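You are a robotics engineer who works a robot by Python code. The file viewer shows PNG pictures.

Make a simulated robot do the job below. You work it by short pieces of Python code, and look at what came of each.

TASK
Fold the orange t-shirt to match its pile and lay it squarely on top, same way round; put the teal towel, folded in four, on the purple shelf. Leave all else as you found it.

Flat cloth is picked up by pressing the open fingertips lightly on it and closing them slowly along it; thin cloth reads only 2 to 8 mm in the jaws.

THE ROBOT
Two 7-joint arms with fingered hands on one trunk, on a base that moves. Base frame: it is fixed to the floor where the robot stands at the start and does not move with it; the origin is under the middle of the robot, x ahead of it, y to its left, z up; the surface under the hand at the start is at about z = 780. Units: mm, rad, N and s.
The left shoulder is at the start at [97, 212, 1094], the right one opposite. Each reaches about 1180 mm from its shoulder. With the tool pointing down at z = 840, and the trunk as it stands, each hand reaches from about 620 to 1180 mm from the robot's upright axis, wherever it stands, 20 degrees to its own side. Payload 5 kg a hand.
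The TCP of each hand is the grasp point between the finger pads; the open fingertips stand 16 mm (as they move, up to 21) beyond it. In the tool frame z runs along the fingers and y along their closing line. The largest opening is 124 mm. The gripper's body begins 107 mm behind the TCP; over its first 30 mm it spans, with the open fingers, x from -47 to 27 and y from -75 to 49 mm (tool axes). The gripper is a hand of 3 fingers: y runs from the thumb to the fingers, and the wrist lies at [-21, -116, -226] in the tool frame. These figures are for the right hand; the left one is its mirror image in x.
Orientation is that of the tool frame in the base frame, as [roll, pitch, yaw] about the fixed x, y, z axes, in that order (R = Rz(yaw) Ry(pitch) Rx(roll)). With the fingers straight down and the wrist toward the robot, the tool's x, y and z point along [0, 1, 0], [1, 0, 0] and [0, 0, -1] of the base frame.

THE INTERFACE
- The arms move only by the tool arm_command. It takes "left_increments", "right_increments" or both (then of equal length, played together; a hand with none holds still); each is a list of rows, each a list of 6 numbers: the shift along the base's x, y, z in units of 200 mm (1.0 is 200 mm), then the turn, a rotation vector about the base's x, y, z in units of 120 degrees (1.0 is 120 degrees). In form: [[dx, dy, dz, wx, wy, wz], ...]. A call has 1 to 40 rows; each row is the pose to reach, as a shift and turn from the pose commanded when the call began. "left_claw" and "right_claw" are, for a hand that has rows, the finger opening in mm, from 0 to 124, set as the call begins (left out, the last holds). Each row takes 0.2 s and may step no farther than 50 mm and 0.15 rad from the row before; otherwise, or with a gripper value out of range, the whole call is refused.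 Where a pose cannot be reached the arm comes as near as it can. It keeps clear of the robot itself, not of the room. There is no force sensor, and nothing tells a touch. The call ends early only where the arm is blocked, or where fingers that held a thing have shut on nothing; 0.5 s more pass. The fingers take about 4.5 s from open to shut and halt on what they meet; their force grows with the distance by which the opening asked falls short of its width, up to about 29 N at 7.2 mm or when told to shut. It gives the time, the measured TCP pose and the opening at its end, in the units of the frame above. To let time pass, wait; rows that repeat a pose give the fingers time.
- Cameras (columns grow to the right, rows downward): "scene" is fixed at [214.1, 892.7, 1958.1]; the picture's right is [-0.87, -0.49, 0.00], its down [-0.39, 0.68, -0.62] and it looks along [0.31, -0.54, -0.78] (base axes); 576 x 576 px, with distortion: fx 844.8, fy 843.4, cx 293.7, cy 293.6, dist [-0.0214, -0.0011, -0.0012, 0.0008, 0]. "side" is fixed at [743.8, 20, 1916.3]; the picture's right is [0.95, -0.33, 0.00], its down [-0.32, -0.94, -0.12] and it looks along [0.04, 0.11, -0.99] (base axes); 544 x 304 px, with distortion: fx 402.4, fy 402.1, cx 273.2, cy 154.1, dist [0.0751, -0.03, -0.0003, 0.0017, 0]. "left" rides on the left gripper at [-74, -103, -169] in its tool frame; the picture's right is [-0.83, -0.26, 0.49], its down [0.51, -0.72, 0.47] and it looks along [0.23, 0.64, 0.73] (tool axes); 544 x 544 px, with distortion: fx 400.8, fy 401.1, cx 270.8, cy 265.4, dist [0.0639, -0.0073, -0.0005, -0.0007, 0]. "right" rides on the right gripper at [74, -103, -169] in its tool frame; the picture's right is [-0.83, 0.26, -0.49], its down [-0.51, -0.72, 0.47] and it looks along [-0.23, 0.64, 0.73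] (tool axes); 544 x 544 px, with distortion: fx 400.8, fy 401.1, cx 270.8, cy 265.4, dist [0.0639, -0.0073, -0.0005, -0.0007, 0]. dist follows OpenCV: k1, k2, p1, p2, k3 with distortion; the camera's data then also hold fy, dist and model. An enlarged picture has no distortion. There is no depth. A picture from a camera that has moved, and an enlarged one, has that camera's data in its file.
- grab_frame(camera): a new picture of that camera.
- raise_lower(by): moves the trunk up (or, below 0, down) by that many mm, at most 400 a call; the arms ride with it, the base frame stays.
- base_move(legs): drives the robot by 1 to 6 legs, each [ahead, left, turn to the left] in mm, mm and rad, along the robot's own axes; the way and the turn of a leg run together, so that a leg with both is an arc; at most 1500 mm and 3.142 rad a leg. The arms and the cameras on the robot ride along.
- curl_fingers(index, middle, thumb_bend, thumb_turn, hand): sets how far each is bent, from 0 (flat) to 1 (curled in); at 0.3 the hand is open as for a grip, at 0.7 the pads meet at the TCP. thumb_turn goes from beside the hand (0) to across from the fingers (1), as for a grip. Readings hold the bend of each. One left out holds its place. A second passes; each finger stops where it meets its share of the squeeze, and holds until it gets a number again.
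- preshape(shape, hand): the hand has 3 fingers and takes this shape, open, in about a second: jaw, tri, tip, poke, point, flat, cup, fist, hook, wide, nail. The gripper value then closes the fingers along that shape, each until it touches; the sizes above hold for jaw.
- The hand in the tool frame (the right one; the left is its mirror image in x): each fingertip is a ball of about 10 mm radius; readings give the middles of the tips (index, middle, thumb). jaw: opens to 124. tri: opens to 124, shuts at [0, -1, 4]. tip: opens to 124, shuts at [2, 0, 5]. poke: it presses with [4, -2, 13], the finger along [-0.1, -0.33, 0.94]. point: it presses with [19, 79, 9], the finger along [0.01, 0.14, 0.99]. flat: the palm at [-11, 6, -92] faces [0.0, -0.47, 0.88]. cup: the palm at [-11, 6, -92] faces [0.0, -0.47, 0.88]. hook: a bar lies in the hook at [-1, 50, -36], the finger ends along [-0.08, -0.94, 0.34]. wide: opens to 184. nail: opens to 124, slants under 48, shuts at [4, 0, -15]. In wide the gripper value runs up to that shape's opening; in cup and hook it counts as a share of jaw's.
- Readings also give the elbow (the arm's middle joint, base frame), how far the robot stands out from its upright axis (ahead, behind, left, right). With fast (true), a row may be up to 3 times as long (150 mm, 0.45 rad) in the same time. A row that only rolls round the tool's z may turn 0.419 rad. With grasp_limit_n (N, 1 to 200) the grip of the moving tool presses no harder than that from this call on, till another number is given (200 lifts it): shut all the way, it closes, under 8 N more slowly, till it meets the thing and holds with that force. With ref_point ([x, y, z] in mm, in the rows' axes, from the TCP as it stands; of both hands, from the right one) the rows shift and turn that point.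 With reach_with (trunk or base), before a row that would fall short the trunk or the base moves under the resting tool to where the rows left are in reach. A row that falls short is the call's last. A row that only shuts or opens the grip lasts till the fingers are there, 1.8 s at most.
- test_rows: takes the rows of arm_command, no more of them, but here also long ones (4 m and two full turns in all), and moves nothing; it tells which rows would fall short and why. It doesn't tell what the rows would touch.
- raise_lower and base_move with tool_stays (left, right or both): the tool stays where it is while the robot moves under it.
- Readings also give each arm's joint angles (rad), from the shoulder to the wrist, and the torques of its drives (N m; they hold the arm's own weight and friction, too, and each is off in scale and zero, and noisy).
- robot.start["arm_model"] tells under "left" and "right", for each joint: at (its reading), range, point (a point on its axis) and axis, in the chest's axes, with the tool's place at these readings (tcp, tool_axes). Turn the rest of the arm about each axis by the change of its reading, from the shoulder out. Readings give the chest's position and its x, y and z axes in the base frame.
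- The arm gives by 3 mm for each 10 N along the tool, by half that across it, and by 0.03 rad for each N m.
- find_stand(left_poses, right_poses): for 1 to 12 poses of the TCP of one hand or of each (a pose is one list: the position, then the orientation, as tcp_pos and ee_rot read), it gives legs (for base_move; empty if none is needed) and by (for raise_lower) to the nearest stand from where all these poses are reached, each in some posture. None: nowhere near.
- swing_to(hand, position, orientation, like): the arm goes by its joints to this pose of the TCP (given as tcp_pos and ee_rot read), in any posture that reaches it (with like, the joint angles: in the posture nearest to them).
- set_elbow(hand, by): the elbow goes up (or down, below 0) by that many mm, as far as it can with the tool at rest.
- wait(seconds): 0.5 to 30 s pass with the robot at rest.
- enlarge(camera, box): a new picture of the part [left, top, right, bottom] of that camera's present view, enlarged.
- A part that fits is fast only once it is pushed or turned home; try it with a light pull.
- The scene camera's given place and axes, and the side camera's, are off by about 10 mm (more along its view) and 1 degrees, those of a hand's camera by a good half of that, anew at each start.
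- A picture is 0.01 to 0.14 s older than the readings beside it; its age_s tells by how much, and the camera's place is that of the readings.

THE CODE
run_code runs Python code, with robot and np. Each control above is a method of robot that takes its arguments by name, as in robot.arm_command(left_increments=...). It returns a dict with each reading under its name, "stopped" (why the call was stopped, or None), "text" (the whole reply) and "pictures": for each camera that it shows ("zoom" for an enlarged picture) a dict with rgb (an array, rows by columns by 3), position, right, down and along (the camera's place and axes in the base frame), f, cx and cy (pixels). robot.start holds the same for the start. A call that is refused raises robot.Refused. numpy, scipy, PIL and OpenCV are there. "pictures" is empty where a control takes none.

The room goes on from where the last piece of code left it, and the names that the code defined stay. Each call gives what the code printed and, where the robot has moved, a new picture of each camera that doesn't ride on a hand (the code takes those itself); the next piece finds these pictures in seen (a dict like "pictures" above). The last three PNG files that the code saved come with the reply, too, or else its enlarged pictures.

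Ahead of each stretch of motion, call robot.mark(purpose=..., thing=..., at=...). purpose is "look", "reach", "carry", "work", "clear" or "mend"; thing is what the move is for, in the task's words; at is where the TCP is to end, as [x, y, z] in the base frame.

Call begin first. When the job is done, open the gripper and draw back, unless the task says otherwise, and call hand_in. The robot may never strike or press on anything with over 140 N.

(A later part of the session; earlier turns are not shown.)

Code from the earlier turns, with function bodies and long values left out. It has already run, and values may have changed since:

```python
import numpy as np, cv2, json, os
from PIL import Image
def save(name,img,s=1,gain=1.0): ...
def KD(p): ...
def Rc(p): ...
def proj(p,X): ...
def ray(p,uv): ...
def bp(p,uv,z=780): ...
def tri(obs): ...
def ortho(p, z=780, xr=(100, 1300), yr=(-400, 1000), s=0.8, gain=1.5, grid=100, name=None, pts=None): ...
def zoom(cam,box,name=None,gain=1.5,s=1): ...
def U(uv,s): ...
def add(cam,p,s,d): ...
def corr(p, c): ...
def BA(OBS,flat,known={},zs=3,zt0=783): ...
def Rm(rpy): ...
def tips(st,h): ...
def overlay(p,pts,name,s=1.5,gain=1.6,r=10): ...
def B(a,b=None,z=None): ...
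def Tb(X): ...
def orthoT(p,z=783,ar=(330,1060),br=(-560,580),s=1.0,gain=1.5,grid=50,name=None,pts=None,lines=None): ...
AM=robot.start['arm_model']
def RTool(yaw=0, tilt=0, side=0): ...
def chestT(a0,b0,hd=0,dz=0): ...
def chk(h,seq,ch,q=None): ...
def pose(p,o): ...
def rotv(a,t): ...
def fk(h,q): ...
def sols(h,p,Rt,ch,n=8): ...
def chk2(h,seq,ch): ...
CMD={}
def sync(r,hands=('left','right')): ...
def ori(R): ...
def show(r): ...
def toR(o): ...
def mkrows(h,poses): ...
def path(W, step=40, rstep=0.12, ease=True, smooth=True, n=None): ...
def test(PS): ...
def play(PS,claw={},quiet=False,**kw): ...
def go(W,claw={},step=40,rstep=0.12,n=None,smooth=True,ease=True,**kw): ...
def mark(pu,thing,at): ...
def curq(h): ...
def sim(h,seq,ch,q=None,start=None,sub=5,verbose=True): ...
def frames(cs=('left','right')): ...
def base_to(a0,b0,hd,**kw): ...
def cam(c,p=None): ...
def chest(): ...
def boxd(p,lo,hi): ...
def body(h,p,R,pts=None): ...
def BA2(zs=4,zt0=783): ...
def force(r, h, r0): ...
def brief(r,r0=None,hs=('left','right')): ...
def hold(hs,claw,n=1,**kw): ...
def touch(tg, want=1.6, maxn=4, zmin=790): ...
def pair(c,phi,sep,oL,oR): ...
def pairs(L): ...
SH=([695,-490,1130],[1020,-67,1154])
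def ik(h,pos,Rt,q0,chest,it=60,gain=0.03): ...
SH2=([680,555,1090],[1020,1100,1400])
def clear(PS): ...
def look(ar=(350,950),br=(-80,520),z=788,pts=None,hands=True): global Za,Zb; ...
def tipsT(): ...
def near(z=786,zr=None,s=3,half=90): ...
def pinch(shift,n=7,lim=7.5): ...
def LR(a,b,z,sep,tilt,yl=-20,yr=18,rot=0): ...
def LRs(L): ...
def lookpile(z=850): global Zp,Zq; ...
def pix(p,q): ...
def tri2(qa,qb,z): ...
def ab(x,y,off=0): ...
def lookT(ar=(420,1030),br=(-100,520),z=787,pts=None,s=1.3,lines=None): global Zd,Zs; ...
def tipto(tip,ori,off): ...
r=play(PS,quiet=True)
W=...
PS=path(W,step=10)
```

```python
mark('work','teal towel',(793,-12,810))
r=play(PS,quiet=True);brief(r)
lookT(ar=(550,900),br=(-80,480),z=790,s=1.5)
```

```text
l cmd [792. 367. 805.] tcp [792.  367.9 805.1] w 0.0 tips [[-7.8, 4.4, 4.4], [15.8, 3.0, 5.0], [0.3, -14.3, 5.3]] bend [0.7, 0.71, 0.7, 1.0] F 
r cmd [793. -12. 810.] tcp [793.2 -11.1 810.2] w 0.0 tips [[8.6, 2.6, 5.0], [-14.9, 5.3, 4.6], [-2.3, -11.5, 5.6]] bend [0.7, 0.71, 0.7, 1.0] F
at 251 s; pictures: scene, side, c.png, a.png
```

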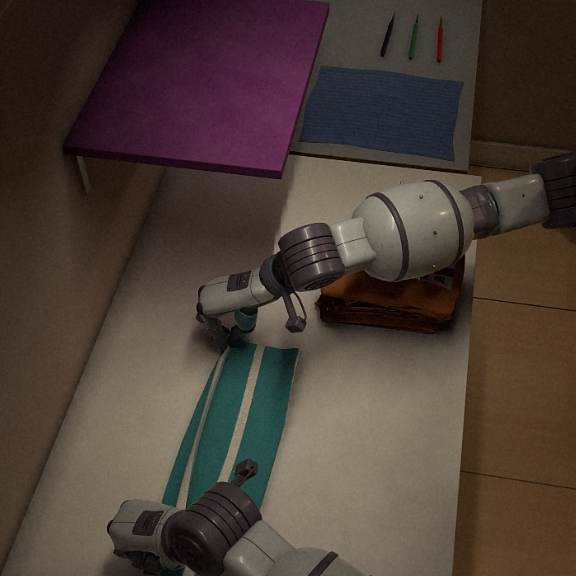

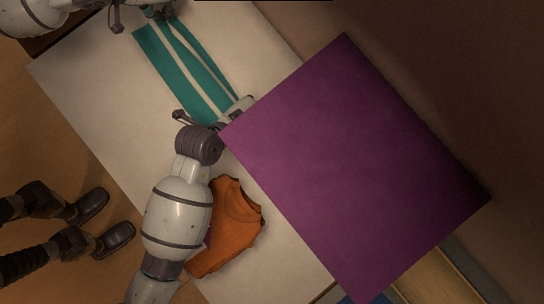

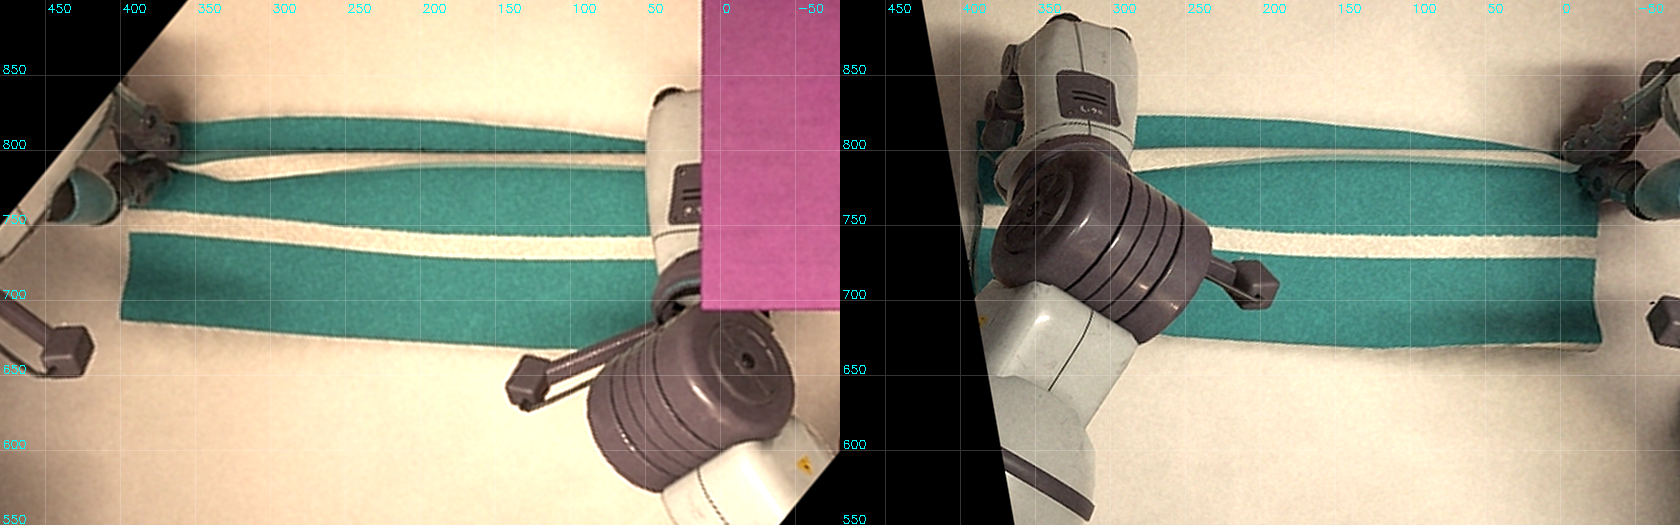

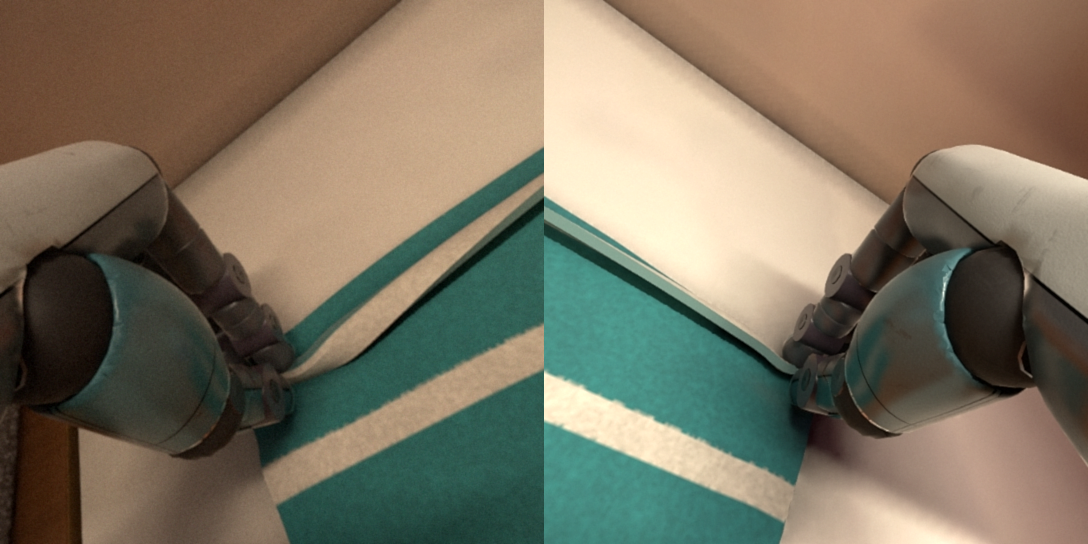

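```python
sv=dict(CMD)
for yw in (-90,-75):
    W={'left':[((798,367,840),(-10,0)),((745,375,850),(yw,0)),((742,372,800),(yw,0)),((742,320,900),(yw,0)),((738,190,950),(yw,0)),((735,60,880),(yw,0)),((733,10,812),(yw,0))],
       'right':[((797,-12,830),(0,10)),((640,-10,900),(5,10))]+[((560,-60,930),(10,10))]*5}
    PS=path(W,step=45,rstep=0.14);clear(PS)
    print(robot.test_rows(right_increments=mkrows('right',PS['right'])[:40],left_increments=mkrows('left',PS['left'])[:40])['text'][:100])
print(AM['left']['range'])
```

```text
left rows 30 ikerr 0 margin 0.47 shelf 133 @ 28 shelf2 -35 wall 160 elb [ 419.  415. 1053.]
right rows 30 ikerr 0 margin 0.21 shelf 27 @ 4 shelf2 476 wall 181 elb [ 107. -427. 1112.]
arms apart 112 @ 28
every row is in reach
left fingertips at the last pose, as now bent (base frame): [[679.0, 256.0, 80
left rows 28 ikerr 0 margin 0.5 shelf 135 @ 26 shelf2 -16 wall 160 elb [ 401.  431. 1031.]
right rows 28 ikerr 0 margin 0.21 shelf 28 @ 3 shelf2 476 wall 180 elb [ 106. -427. 1112.]
arms apart 100 @ 27
every row is in reach
left fingertips at the last pose, as now bent (base frame): [[681.0, 255.0, 80
[[-1.15192, 2.96706], [-0.40143, 2.56563], [-2.56563, 2.56563], [0.03491, 2.51327], [-2.86234, 2.86234], [-2.00713, 2.00713], [-3.00197, 3.00197]]
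at 251 s; pictures: scene, side
```

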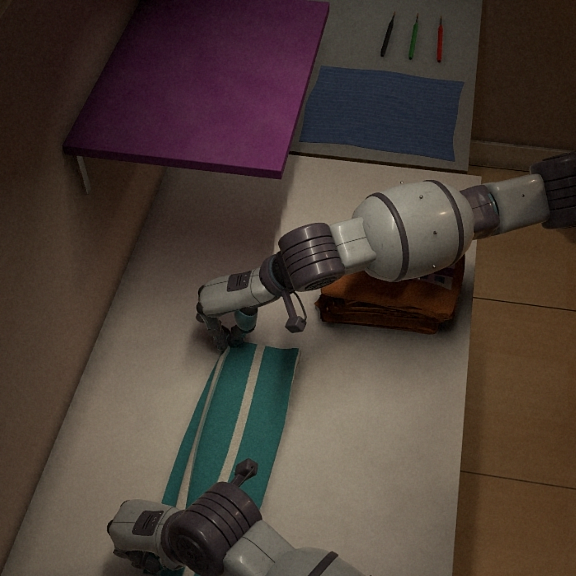

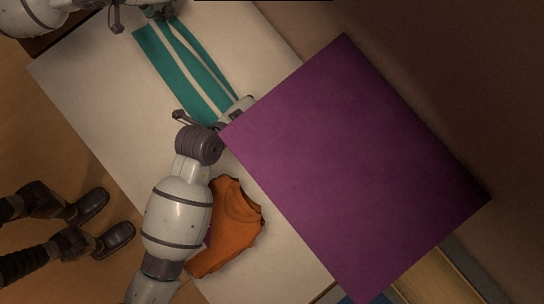

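```python
W={'left':[((797,367,822),(-8,0)),((798,362,842),(-14,0))],'right':[((798,-11,824),(0,12)),((799,-8,842),(0,19))]}
PS=path(W,step=12);clear(PS)
mark('clear','teal towel',(799,-8,842))
r=hold(['left','right'],{'left':30,'right':30})
r=play(PS,quiet=True)
lookT(ar=(550,900),br=(-80,480),z=790,s=1.5)
```

```text
left rows 5 ikerr 0 margin 0.83 shelf 372 @ 4 shelf2 59 wall 160 elb [303. 614. 998.]
right rows 5 ikerr 0 margin 0.83 shelf 49 @ 0 shelf2 477 wall 181 elb [ 241. -264.  989.]
arms apart 191 @ 0
at 254 s; pictures: scene, side, c.png, a.png
```

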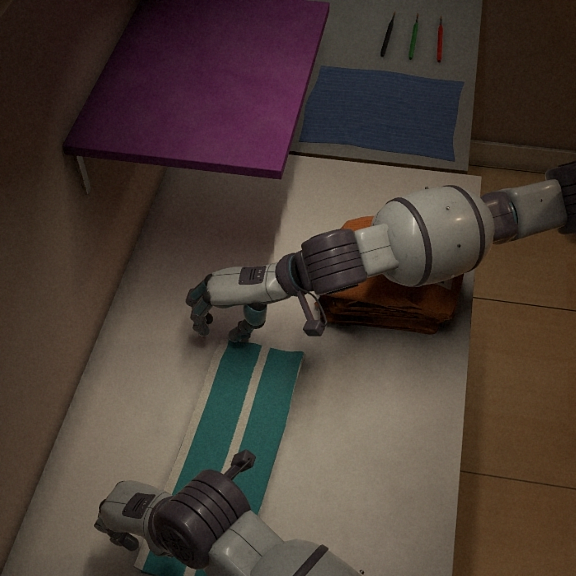

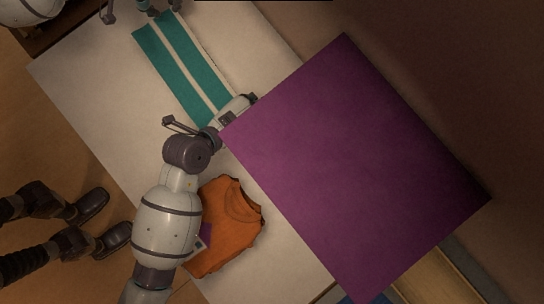

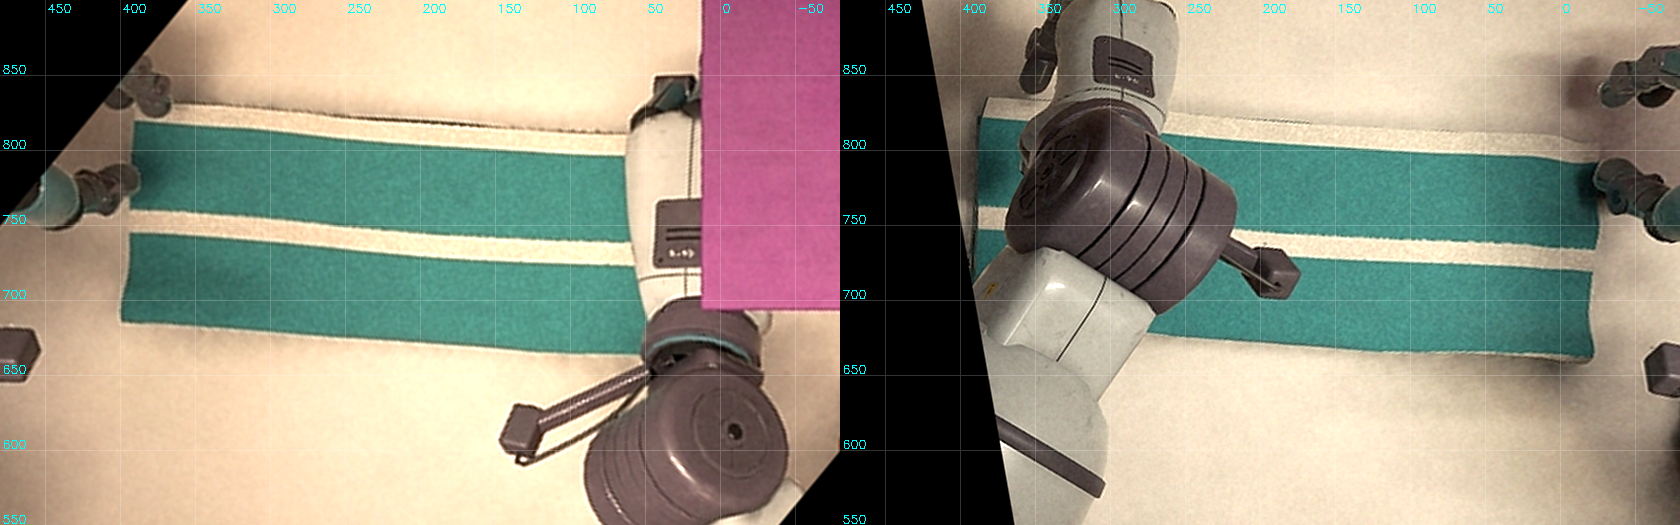

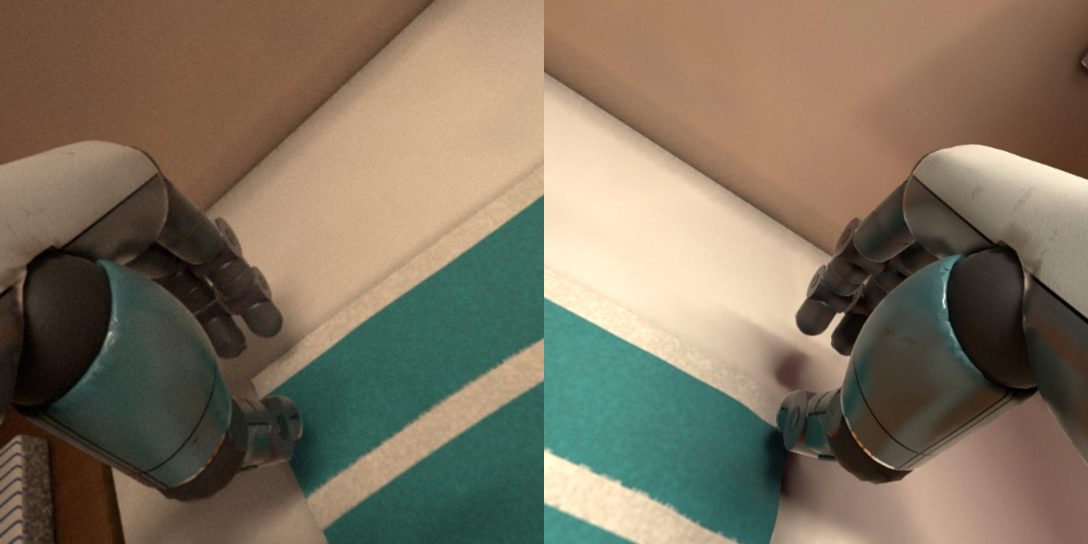

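```python
W={'left':[((780,290,860),(-38,0)),((755,150,862),(-70,-2)),((737,-5,826),(-93,-4))],
   'right':[((700,-10,880),(3,19)),((590,-40,930),(8,14)),((545,-85,945),(10,12))]}
PS=path(W,step=42,rstep=0.13);clear(PS)
print(robot.test_rows(right_increments=mkrows('right',PS['right'])[:40],left_increments=mkrows('left',PS['left'])[:40])['text'][:100])
```

```text
left rows 14 ikerr 0 margin 0.4 shelf 98 @ 13 shelf2 57 wall 161 elb [ 428.  383. 1067.]
right rows 14 ikerr 0 margin 0.17 shelf 71 @ 0 shelf2 478 wall 199 elb [  81. -451. 1153.]
arms apart 132 @ 13
every row is in reach
left fingertips at the last pose, as now bent (base frame): [[693.0, 224.0, 81
at 254 s; pictures: scene, side
```

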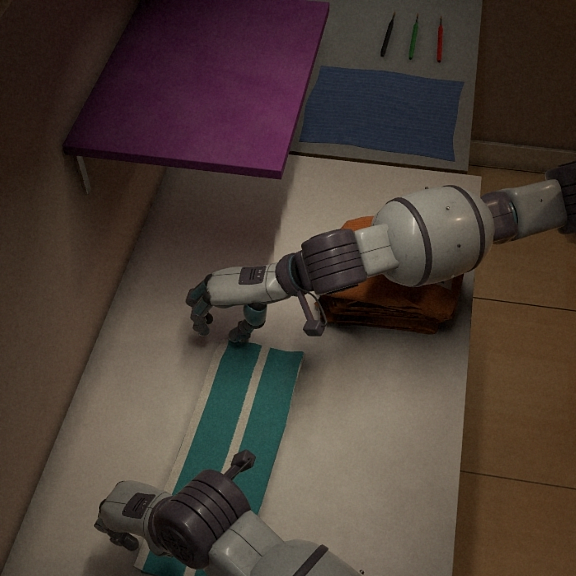

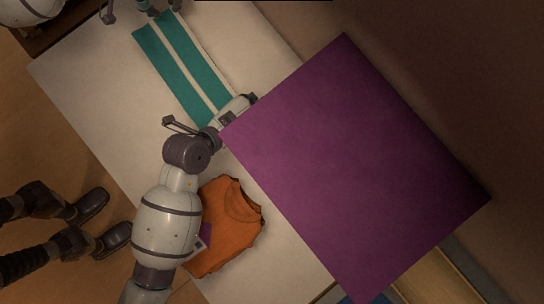

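```python
mark('reach','teal towel',(737,-5,826))
r=play(PS,{'left':56})
lookT(ar=(550,900),br=(-120,440),z=790,s=1.5);near(z=790)
```

```text
l tcp [737.1  -4.1 825.3] ori [-93.   -4.1  -0.2] w 53.0 elb [ 425.  378. 1063.] q [ 1.18 -0.01 -0.94  0.98  1.14 -1.26 -0.94] tq [ 48.7 -10.7  13.4  12.6   0.6   0.5   0.8]
r tcp [545.7 -84.  944.7] ori [10.  12.   0.1] w 29.6 elb [  84. -451. 1156.] q [ 0.37  1.2  -0.47  2.34  0.42 -0.96  0.9 ] tq [22.2 21.4 15.1  4.8 -0.6  1.6  0.3]
at 257 s; pictures: scene, side, c.png, a.png, b.png
```

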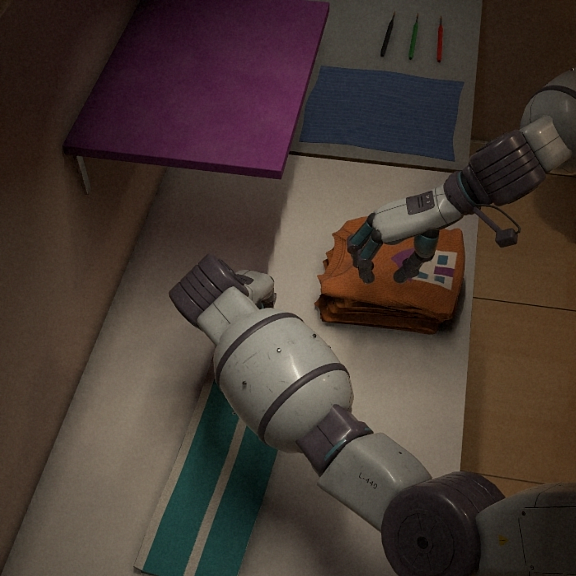

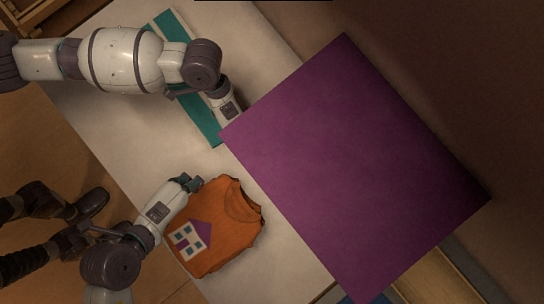

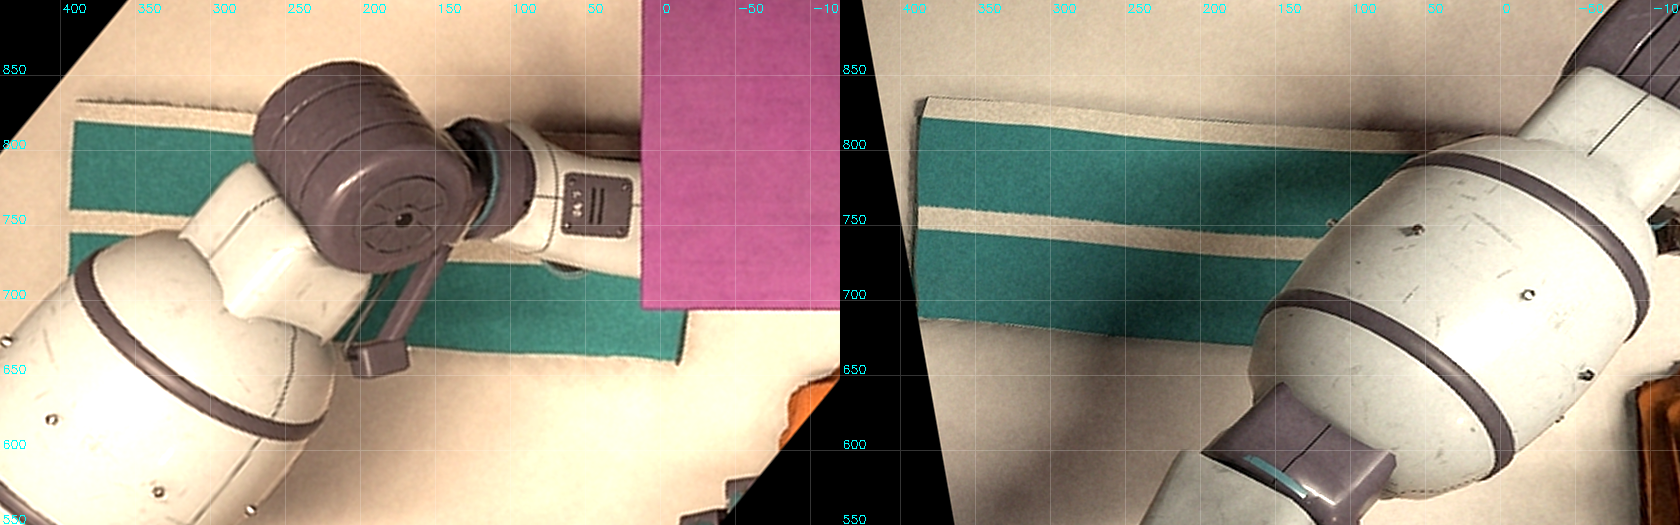

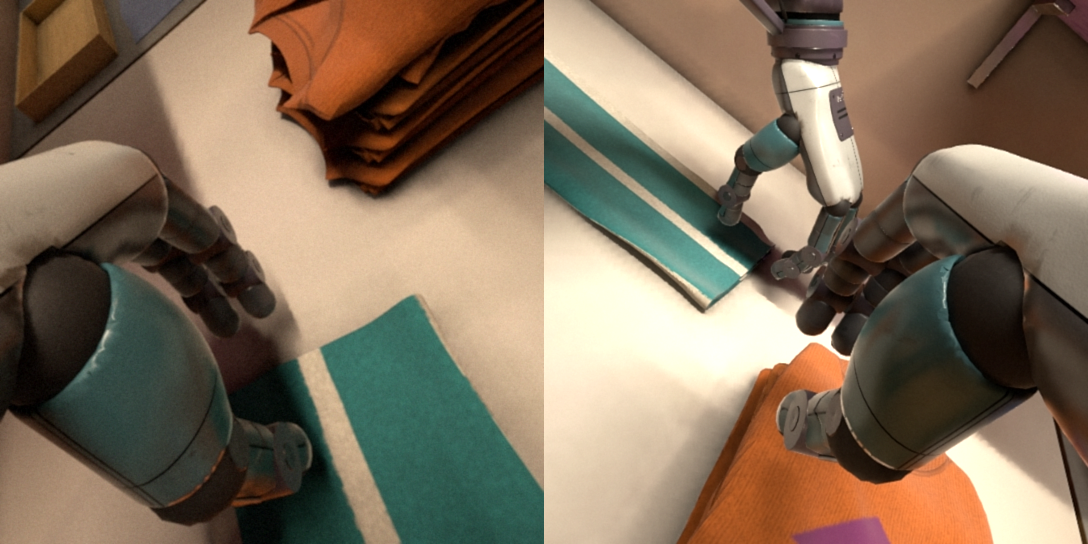

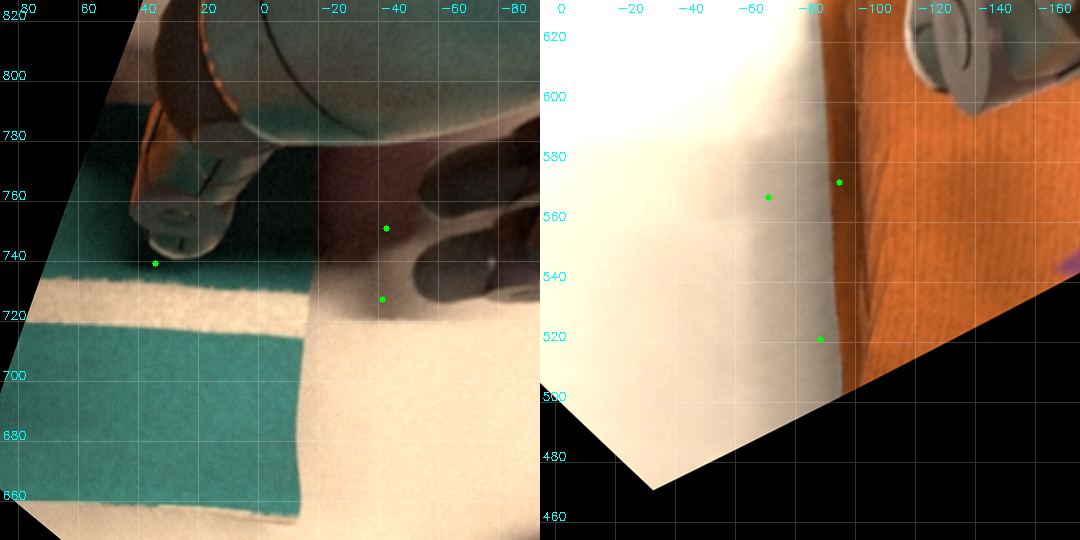

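```python
mark('reach','teal towel',(731,-1,795))
go({'left':[((731,-1,806),(-93,-5))]},step=12,quiet=True)
r=touch({'left':((731,-1,795.5),(-93,-5))},want=2.0,zmin=786)
brief(r,hs=('left',));print(Tb(tips(r,'left')))
frames();zl=zoom('left',[150,220,430,500],None);zr=zoom('right',[140,170,300,330],None)
Image.fromarray(np.hstack([np.clip(z['rgb']*1.7,0,255).astype(np.uint8) for z in(zl,zr)])).save('a.png')
```

```text
{'left': (np.float64(795.5), np.float64(795.8))}
{'left': (np.float64(793.3), np.float64(795.2))}
l cmd [731.   -1.  793.3] tcp [730.9  -0.6 795.2] w 54.7 tips [[-7.7, 37.7, 4.9], [15.8, 38.3, 5.2], [0.3, -38.4, 3.7]] bend [0.52, 0.52, 0.53, 1.0] F 
[[721.277 -37.322 787.146]
 [744.714 -39.135 786.868]
 [733.24   37.885 794.72 ]]
at 260 s; pictures: scene, side, a.png
```

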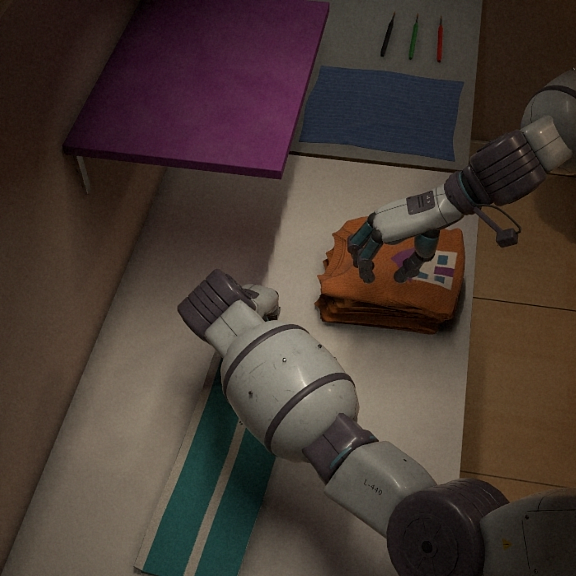

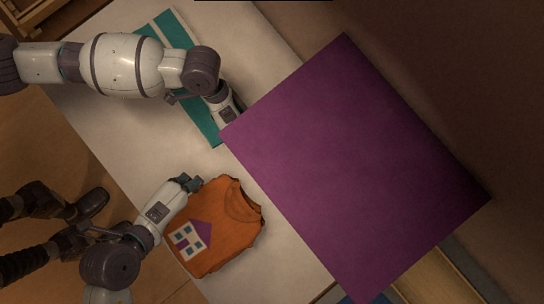

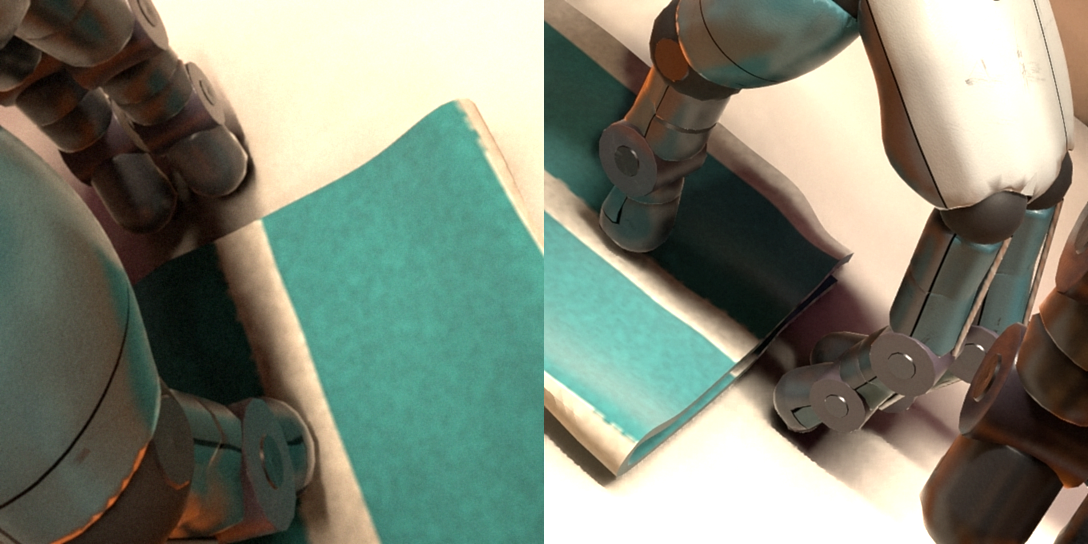

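```python
n=13
PS={'left':[(np.array([731+0.7*u,-1+13*u,793.3-1.3*u]),RTool(-93,-5-6*u**1.3)) for u in np.arange(1,n+1)/n]}
mark('work','teal towel',(732,12,792))
r=play(PS,{'left':0},quiet=True,grasp_limit_n=7.5)
brief(r,hs=('left',));print(Tb(tips(r,'left')))
frames();zl=zoom('left',[150,220,430,500],None);zr=zoom('right',[120,170,280,330],None)
Image.fromarray(np.hstack([np.clip(z['rgb']*1.9,0,255).astype(np.uint8) for z in(zl,zr)])).save('a.png')
```

```text
l cmd [731.7  12.  792. ] tcp [731.9  12.2 793.7] w 0.0 tips [[-7.9, 4.0, 5.3], [14.8, 5.9, 4.7], [0.5, -20.2, 4.8]] bend [0.69, 0.71, 0.68, 1.0] F 
[[723.825   9.712 787.757]
 [746.392   6.56  787.943]
 [733.45   32.917 792.792]]
at 263 s; pictures: scene, side, a.png
```

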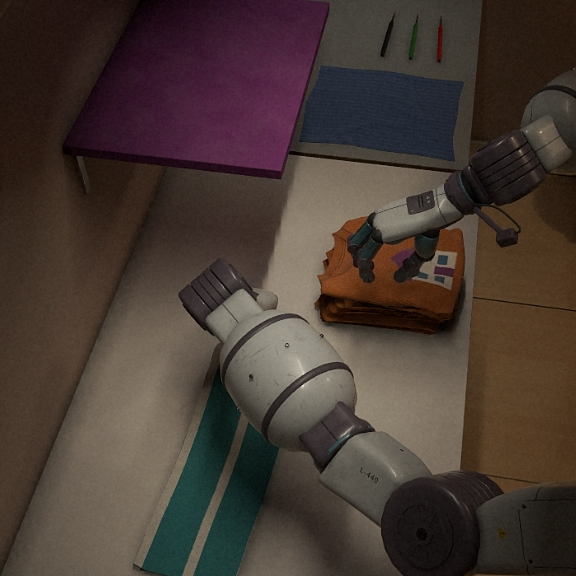

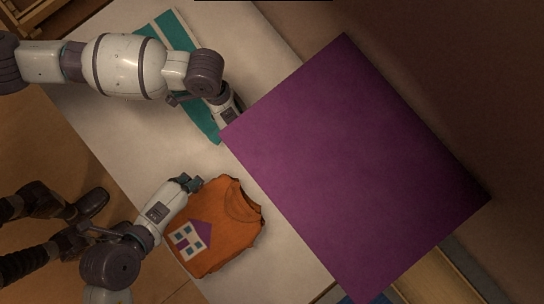

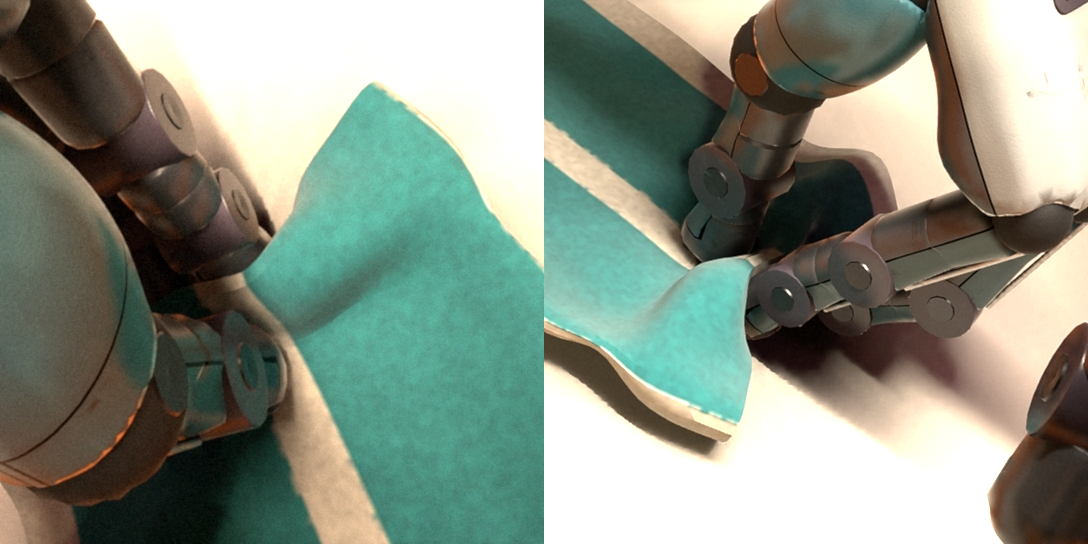

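```python
mark('work','teal towel',(732,18,845))
r=go({'left':[((732,18,845),(-93,-8))]},step=12,quiet=True)
brief(r,hs=('left',))
frames();zl=zoom('left',[150,220,430,500],None);zr=zoom('right',[100,130,300,330],None)
Image.fromarray(np.hstack([np.clip(z['rgb']*1.9,0,255).astype(np.uint8) for z in(zl,zr)])).save('a.png')
```

```text
l cmd [732.  18. 845.] tcp [732.4  19.2 845. ] w 0.0 tips [[-7.9, 4.0, 5.3], [16.5, 5.2, 4.8], [1.1, -20.4, 4.2]] bend [0.69, 0.71, 0.67, 1.0] F
at 264 s; pictures: scene, side, a.png
```

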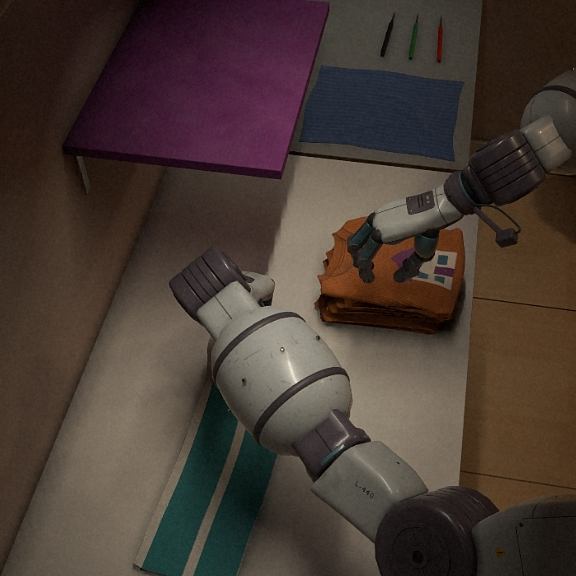

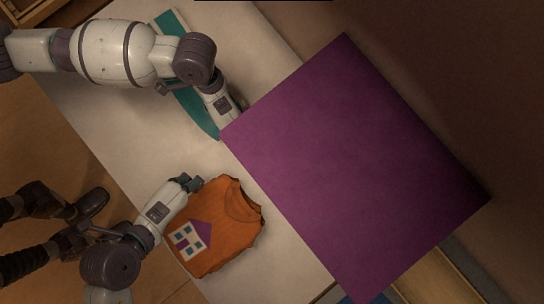

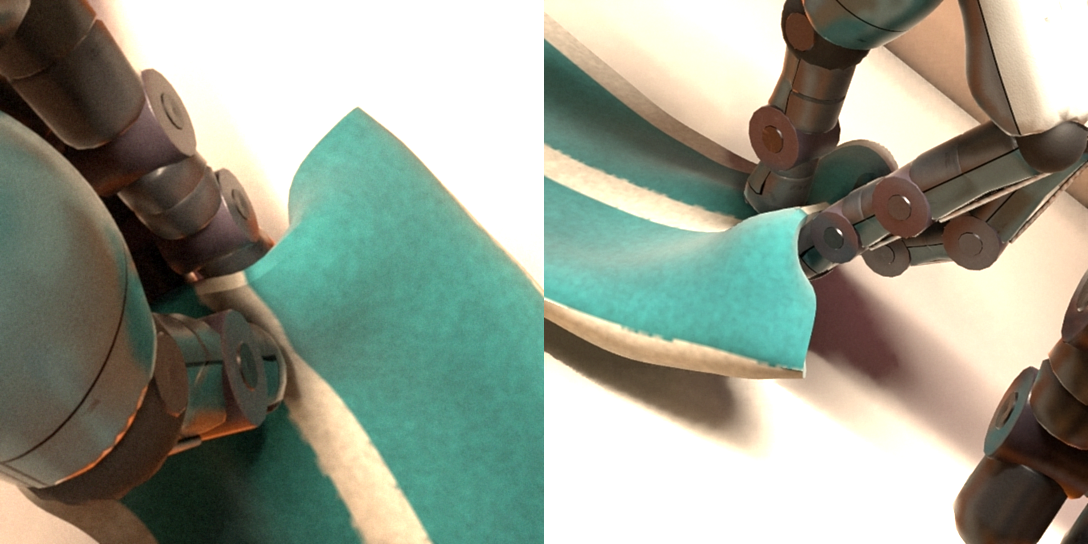

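```python
W={'left':[((734,35,915),(-93,-8)),((737,75,962),(-93,-8)),((741,135,945),(-93,-8))]}
PS=path(W,step=22);clear(PS)
mark('work','teal towel',(741,135,945))
r=play(PS,quiet=True)
brief(r,hs=('left',))
lookT(ar=(550,900),br=(-120,440),z=790,s=1.5)
zr=zoom('right',[0,0,330,330],'b.png',gain=1.5)
```

```text
left rows 11 ikerr 0 margin 0.44 shelf 73 @ 5 shelf2 135 wall 174 elb [ 440.  504. 1100.]
arms apart 127 @ 1
l cmd [741. 135. 945.] tcp [741.4 136.1 944.6] w 0.0 tips [[-7.9, 4.0, 5.3], [16.5, 5.2, 4.8], [1.1, -20.4, 4.2]] bend [0.69, 0.71, 0.67, 1.0] F
at 267 s; pictures: scene, side, c.png, a.png, b.png
```

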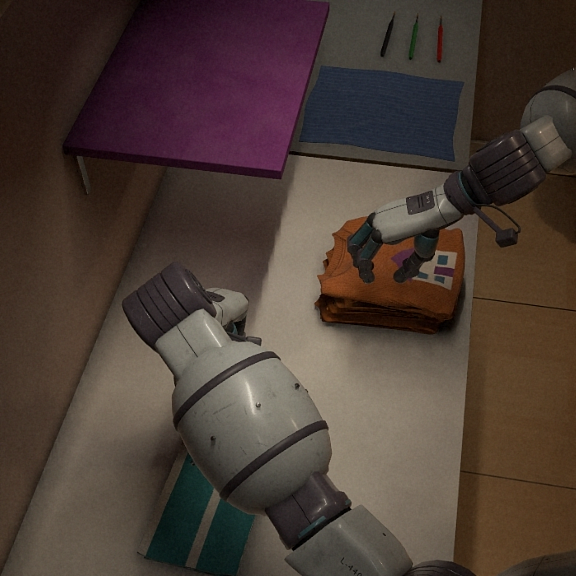

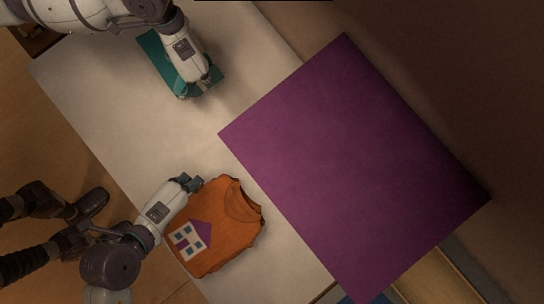

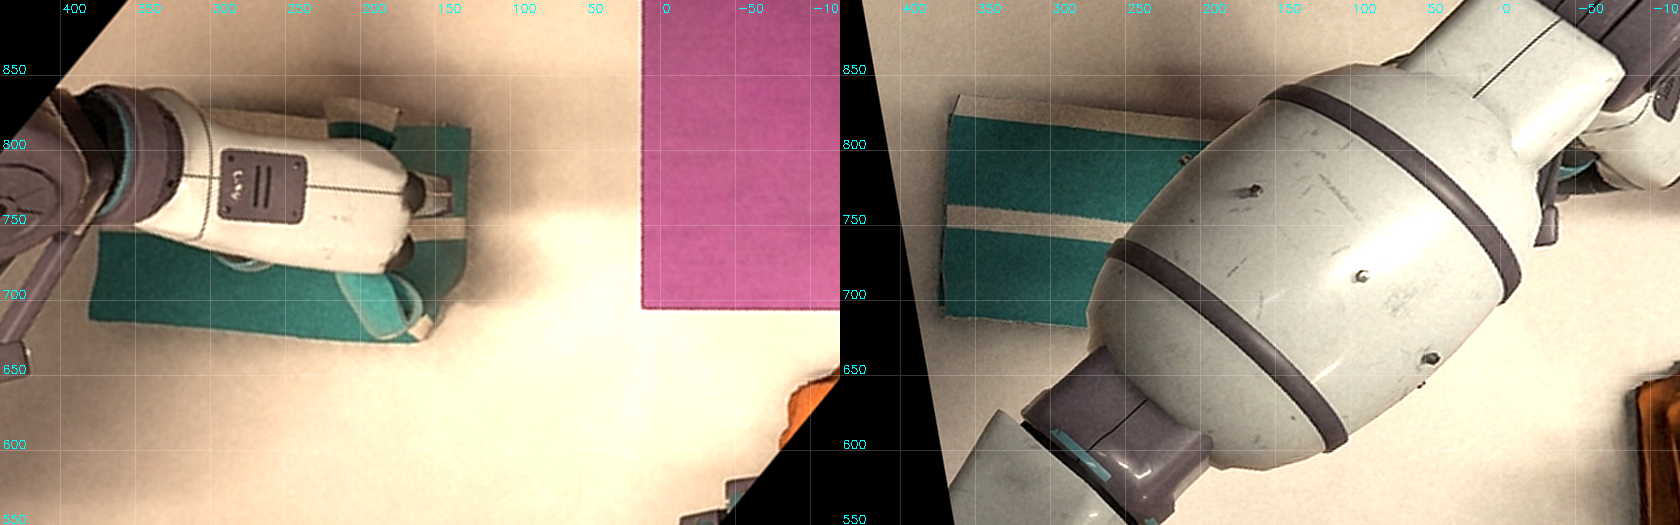

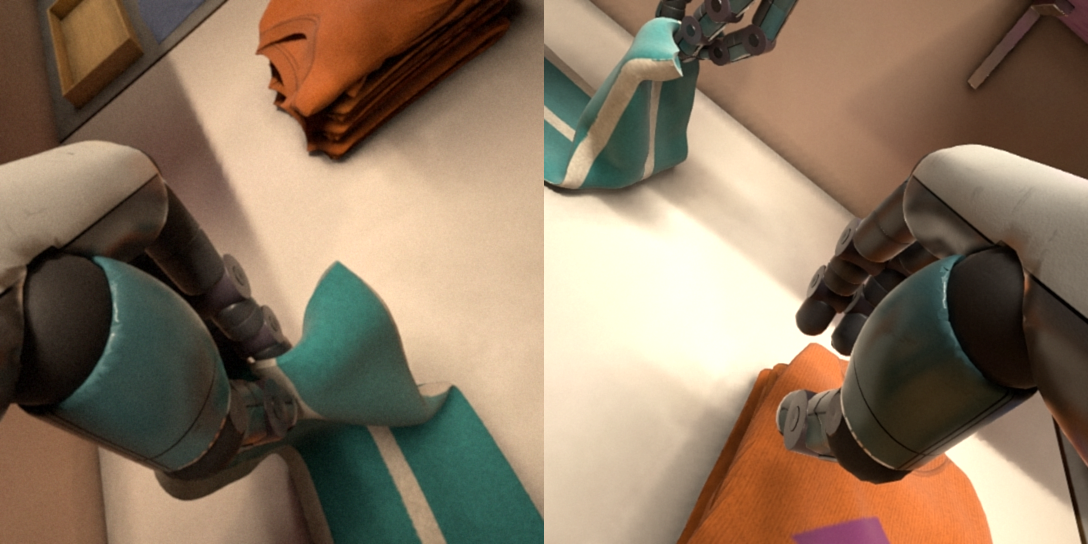

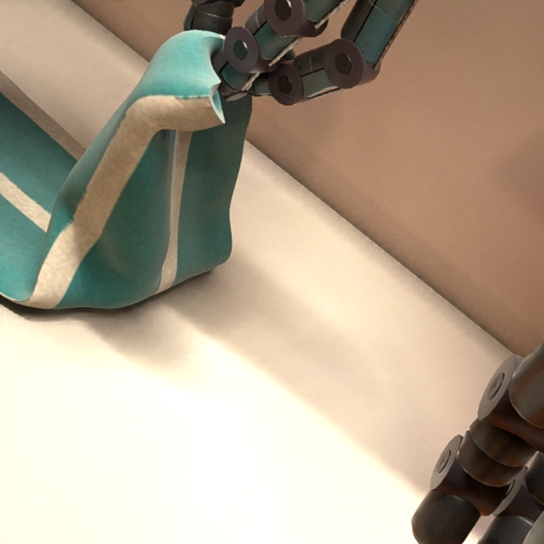

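```python
for t in (-8,0):
    W={'left':[((747,225,905),(-93,-8)),((752,300,855),(-93,t)),((755,345,820),(-93,t))]}
    PS=path(W,step=22);clear(PS)
frames();zl=zoom('left',[150,220,500,544],None);zr=zoom('right',[0,0,220,220],None)
Image.fromarray(np.clip(zl['rgb']*1.9,0,255).astype(np.uint8)).save('a.png');Image.fromarray(np.clip(zr['rgb']*1.9,0,255).astype(np.uint8)).save('b.png')
zoom('side',[130,20,240,120],'c.png',gain=1.7)
```

```text
left rows 14 ikerr 0 margin 0.51 shelf 154 @ 0 shelf2 -2 wall 160 elb [ 378.  611. 1070.]
arms apart 209 @ 0
left rows 14 ikerr 0 margin 0.51 shelf 154 @ 0 shelf2 -15 wall 158 elb [ 367.  614. 1059.]
arms apart 209 @ 0
at 267 s; pictures: a.png, b.png, c.png
```

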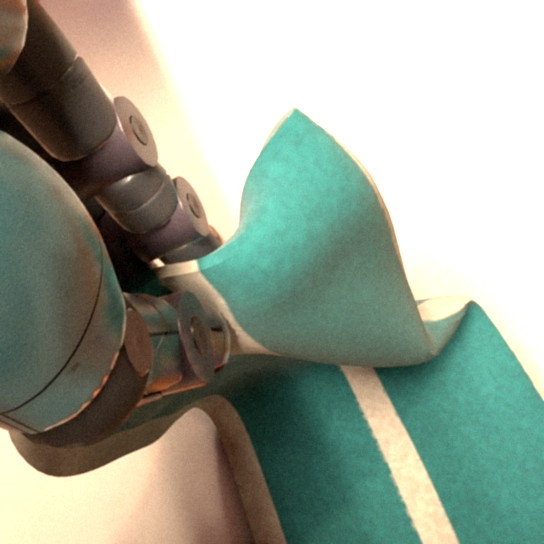

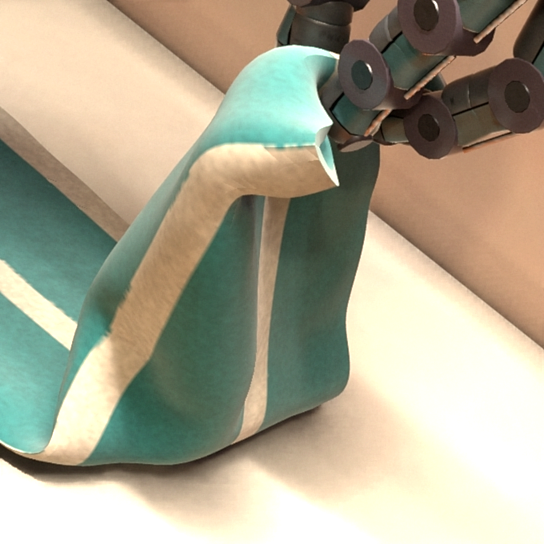

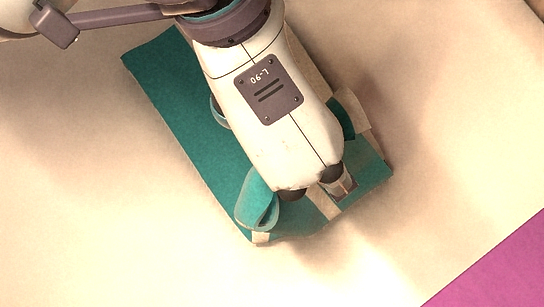

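```python
print(chest())
import copy
def simarm(h,poses,dbase,q=None,verbose=True):
    # same robot, base shifted by dbase (table frame): shift targets and obstacles instead
    d=np.array(dbase,float);ch=chest();q=curq(h) if q is None else q;lo,hi=np.array(AM[h]['range']).T;out=[]
    for p,R in poses:
        q,e,er,pts=ik(h,np.array(p)-d,R,q,ch,it=20);b=body(h,np.array(p)-d,R,pts)
        out.append((e+300*er,np.minimum(q-lo,hi-q).min(),min(boxd(c+d,*SH)-r_ for c,r_ in b),min(boxd(c+d,*SH2)-r_ for c,r_ in b),min(1015-c[0]-d[0]-r_ for c,r_ in b)))
    o=np.array(out);print('ikerr',o[:,0].max().round(),'margin',o[:,1].min().round(2),'shelf',o[:,2].min().round(),'@',o[:,2].argmin(),'shelf2',o[:,3].min().round(),'wall',o[:,4].min().round(),'elb',(pts[3]+d).round(),'q',q.round(2))
    return q
db=np.array([20,-340,0])
q=curq('left')
for u in np.linspace(0.1,1,10): q=simarm('left',[CMD['left']],db*u,q) if u>0.95 else ik('left',CMD['left'][0]-db*u,CMD['left'][1],q,chest(),it=20)[0]
W={'left':[((747,225,905),(-93,-8)),((752,300,855),(-93,0)),((755,345,820),(-93,0))]}
q=simarm('left',path(W,step=22)['left'],db,q)
sv=dict(CMD);CMD['left']=(np.array([755,345,820.]),RTool(-93,0))
W={'left':[((750,280,870),(-93,0)),((745,180,810),(-93,-8)),((750,150,1000),(-93,0)),((790,100,1380),(-85,25)),((830,-90,1385),(-85,30)),((830,-200,1300),(-88,20)),((830,-370,1185),(-90,10))]}
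q=simarm('left',path(W,step=40)['left'],db,q)
CMD.update(sv)
```

```text
(array([  15.292,  200.666, 1344.9  ]), array([[ 0.963,  0.001,  0.27 ],
       [-0.   ,  1.   , -0.   ],
       [-0.27 ,  0.   ,  0.963]]))
ikerr 0.0 margin 0.48 shelf 146.0 @ 0 shelf2 200.0 wall 174.0 elb [ 358.  379. 1129.] q [ 1.17  0.75 -0.81  1.43  1.52 -1.53 -1.15]
ikerr 0.0 margin 0.48 shelf 154.0 @ 0 shelf2 30.0 wall 158.0 elb [ 355.  386. 1135.] q [ 1.18  0.77 -0.85  0.8   1.73 -1.53 -1.79]
ikerr 0.0 margin 0.39 shelf 16.0 @ 37 shelf2 35.0 wall 89.0 elb [ 531.   70. 1280.] q [ 1.68  0.06 -1.09  0.96  1.72 -1.24 -0.78]
at 267 s; pictures: none, as the robot has not moved
```

```python
mark('carry','teal towel',(741,135,945))
r=base_to(20,-136,0,tool_stays='left')
print(r['stopped']);brief(r,hs=('left',))
lookT(ar=(550,900),br=(-120,440),z=790,s=1.5)
```

```text
l tcp [740.3 132.9 944.4] ori [-92.8  -7.9   0.1] w 0.0 elb [ 354.  361. 1107.] q [ 1.11  0.7  -0.7   1.42  1.45 -1.59 -1.15] tq [43.6 11.6 19.2  8.5  0.9  0.3  0.6]
r tcp [ 563.2 -426.5  945.3] ori [10. 12.  0.] w 29.6 elb [ 102. -795. 1156.] q [ 0.37  1.2  -0.47  2.34  0.42 -0.96  0.9 ] tq [24.1 20.7 15.2  4.9 -1.   1.8  0.2]
base [  12.4 -141.9    0. ] -0.4
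None
l cmd [740.3 132.9 944.4] tcp [740.3 132.9 944.4] w 0.0 tips [[-7.9, 4.0, 5.3], [16.5, 5.2, 4.8], [1.1, -20.4, 4.2]] bend [0.69, 0.71, 0.67, 1.0] F
at 275 s; pictures: scene, side, c.png, a.png
```

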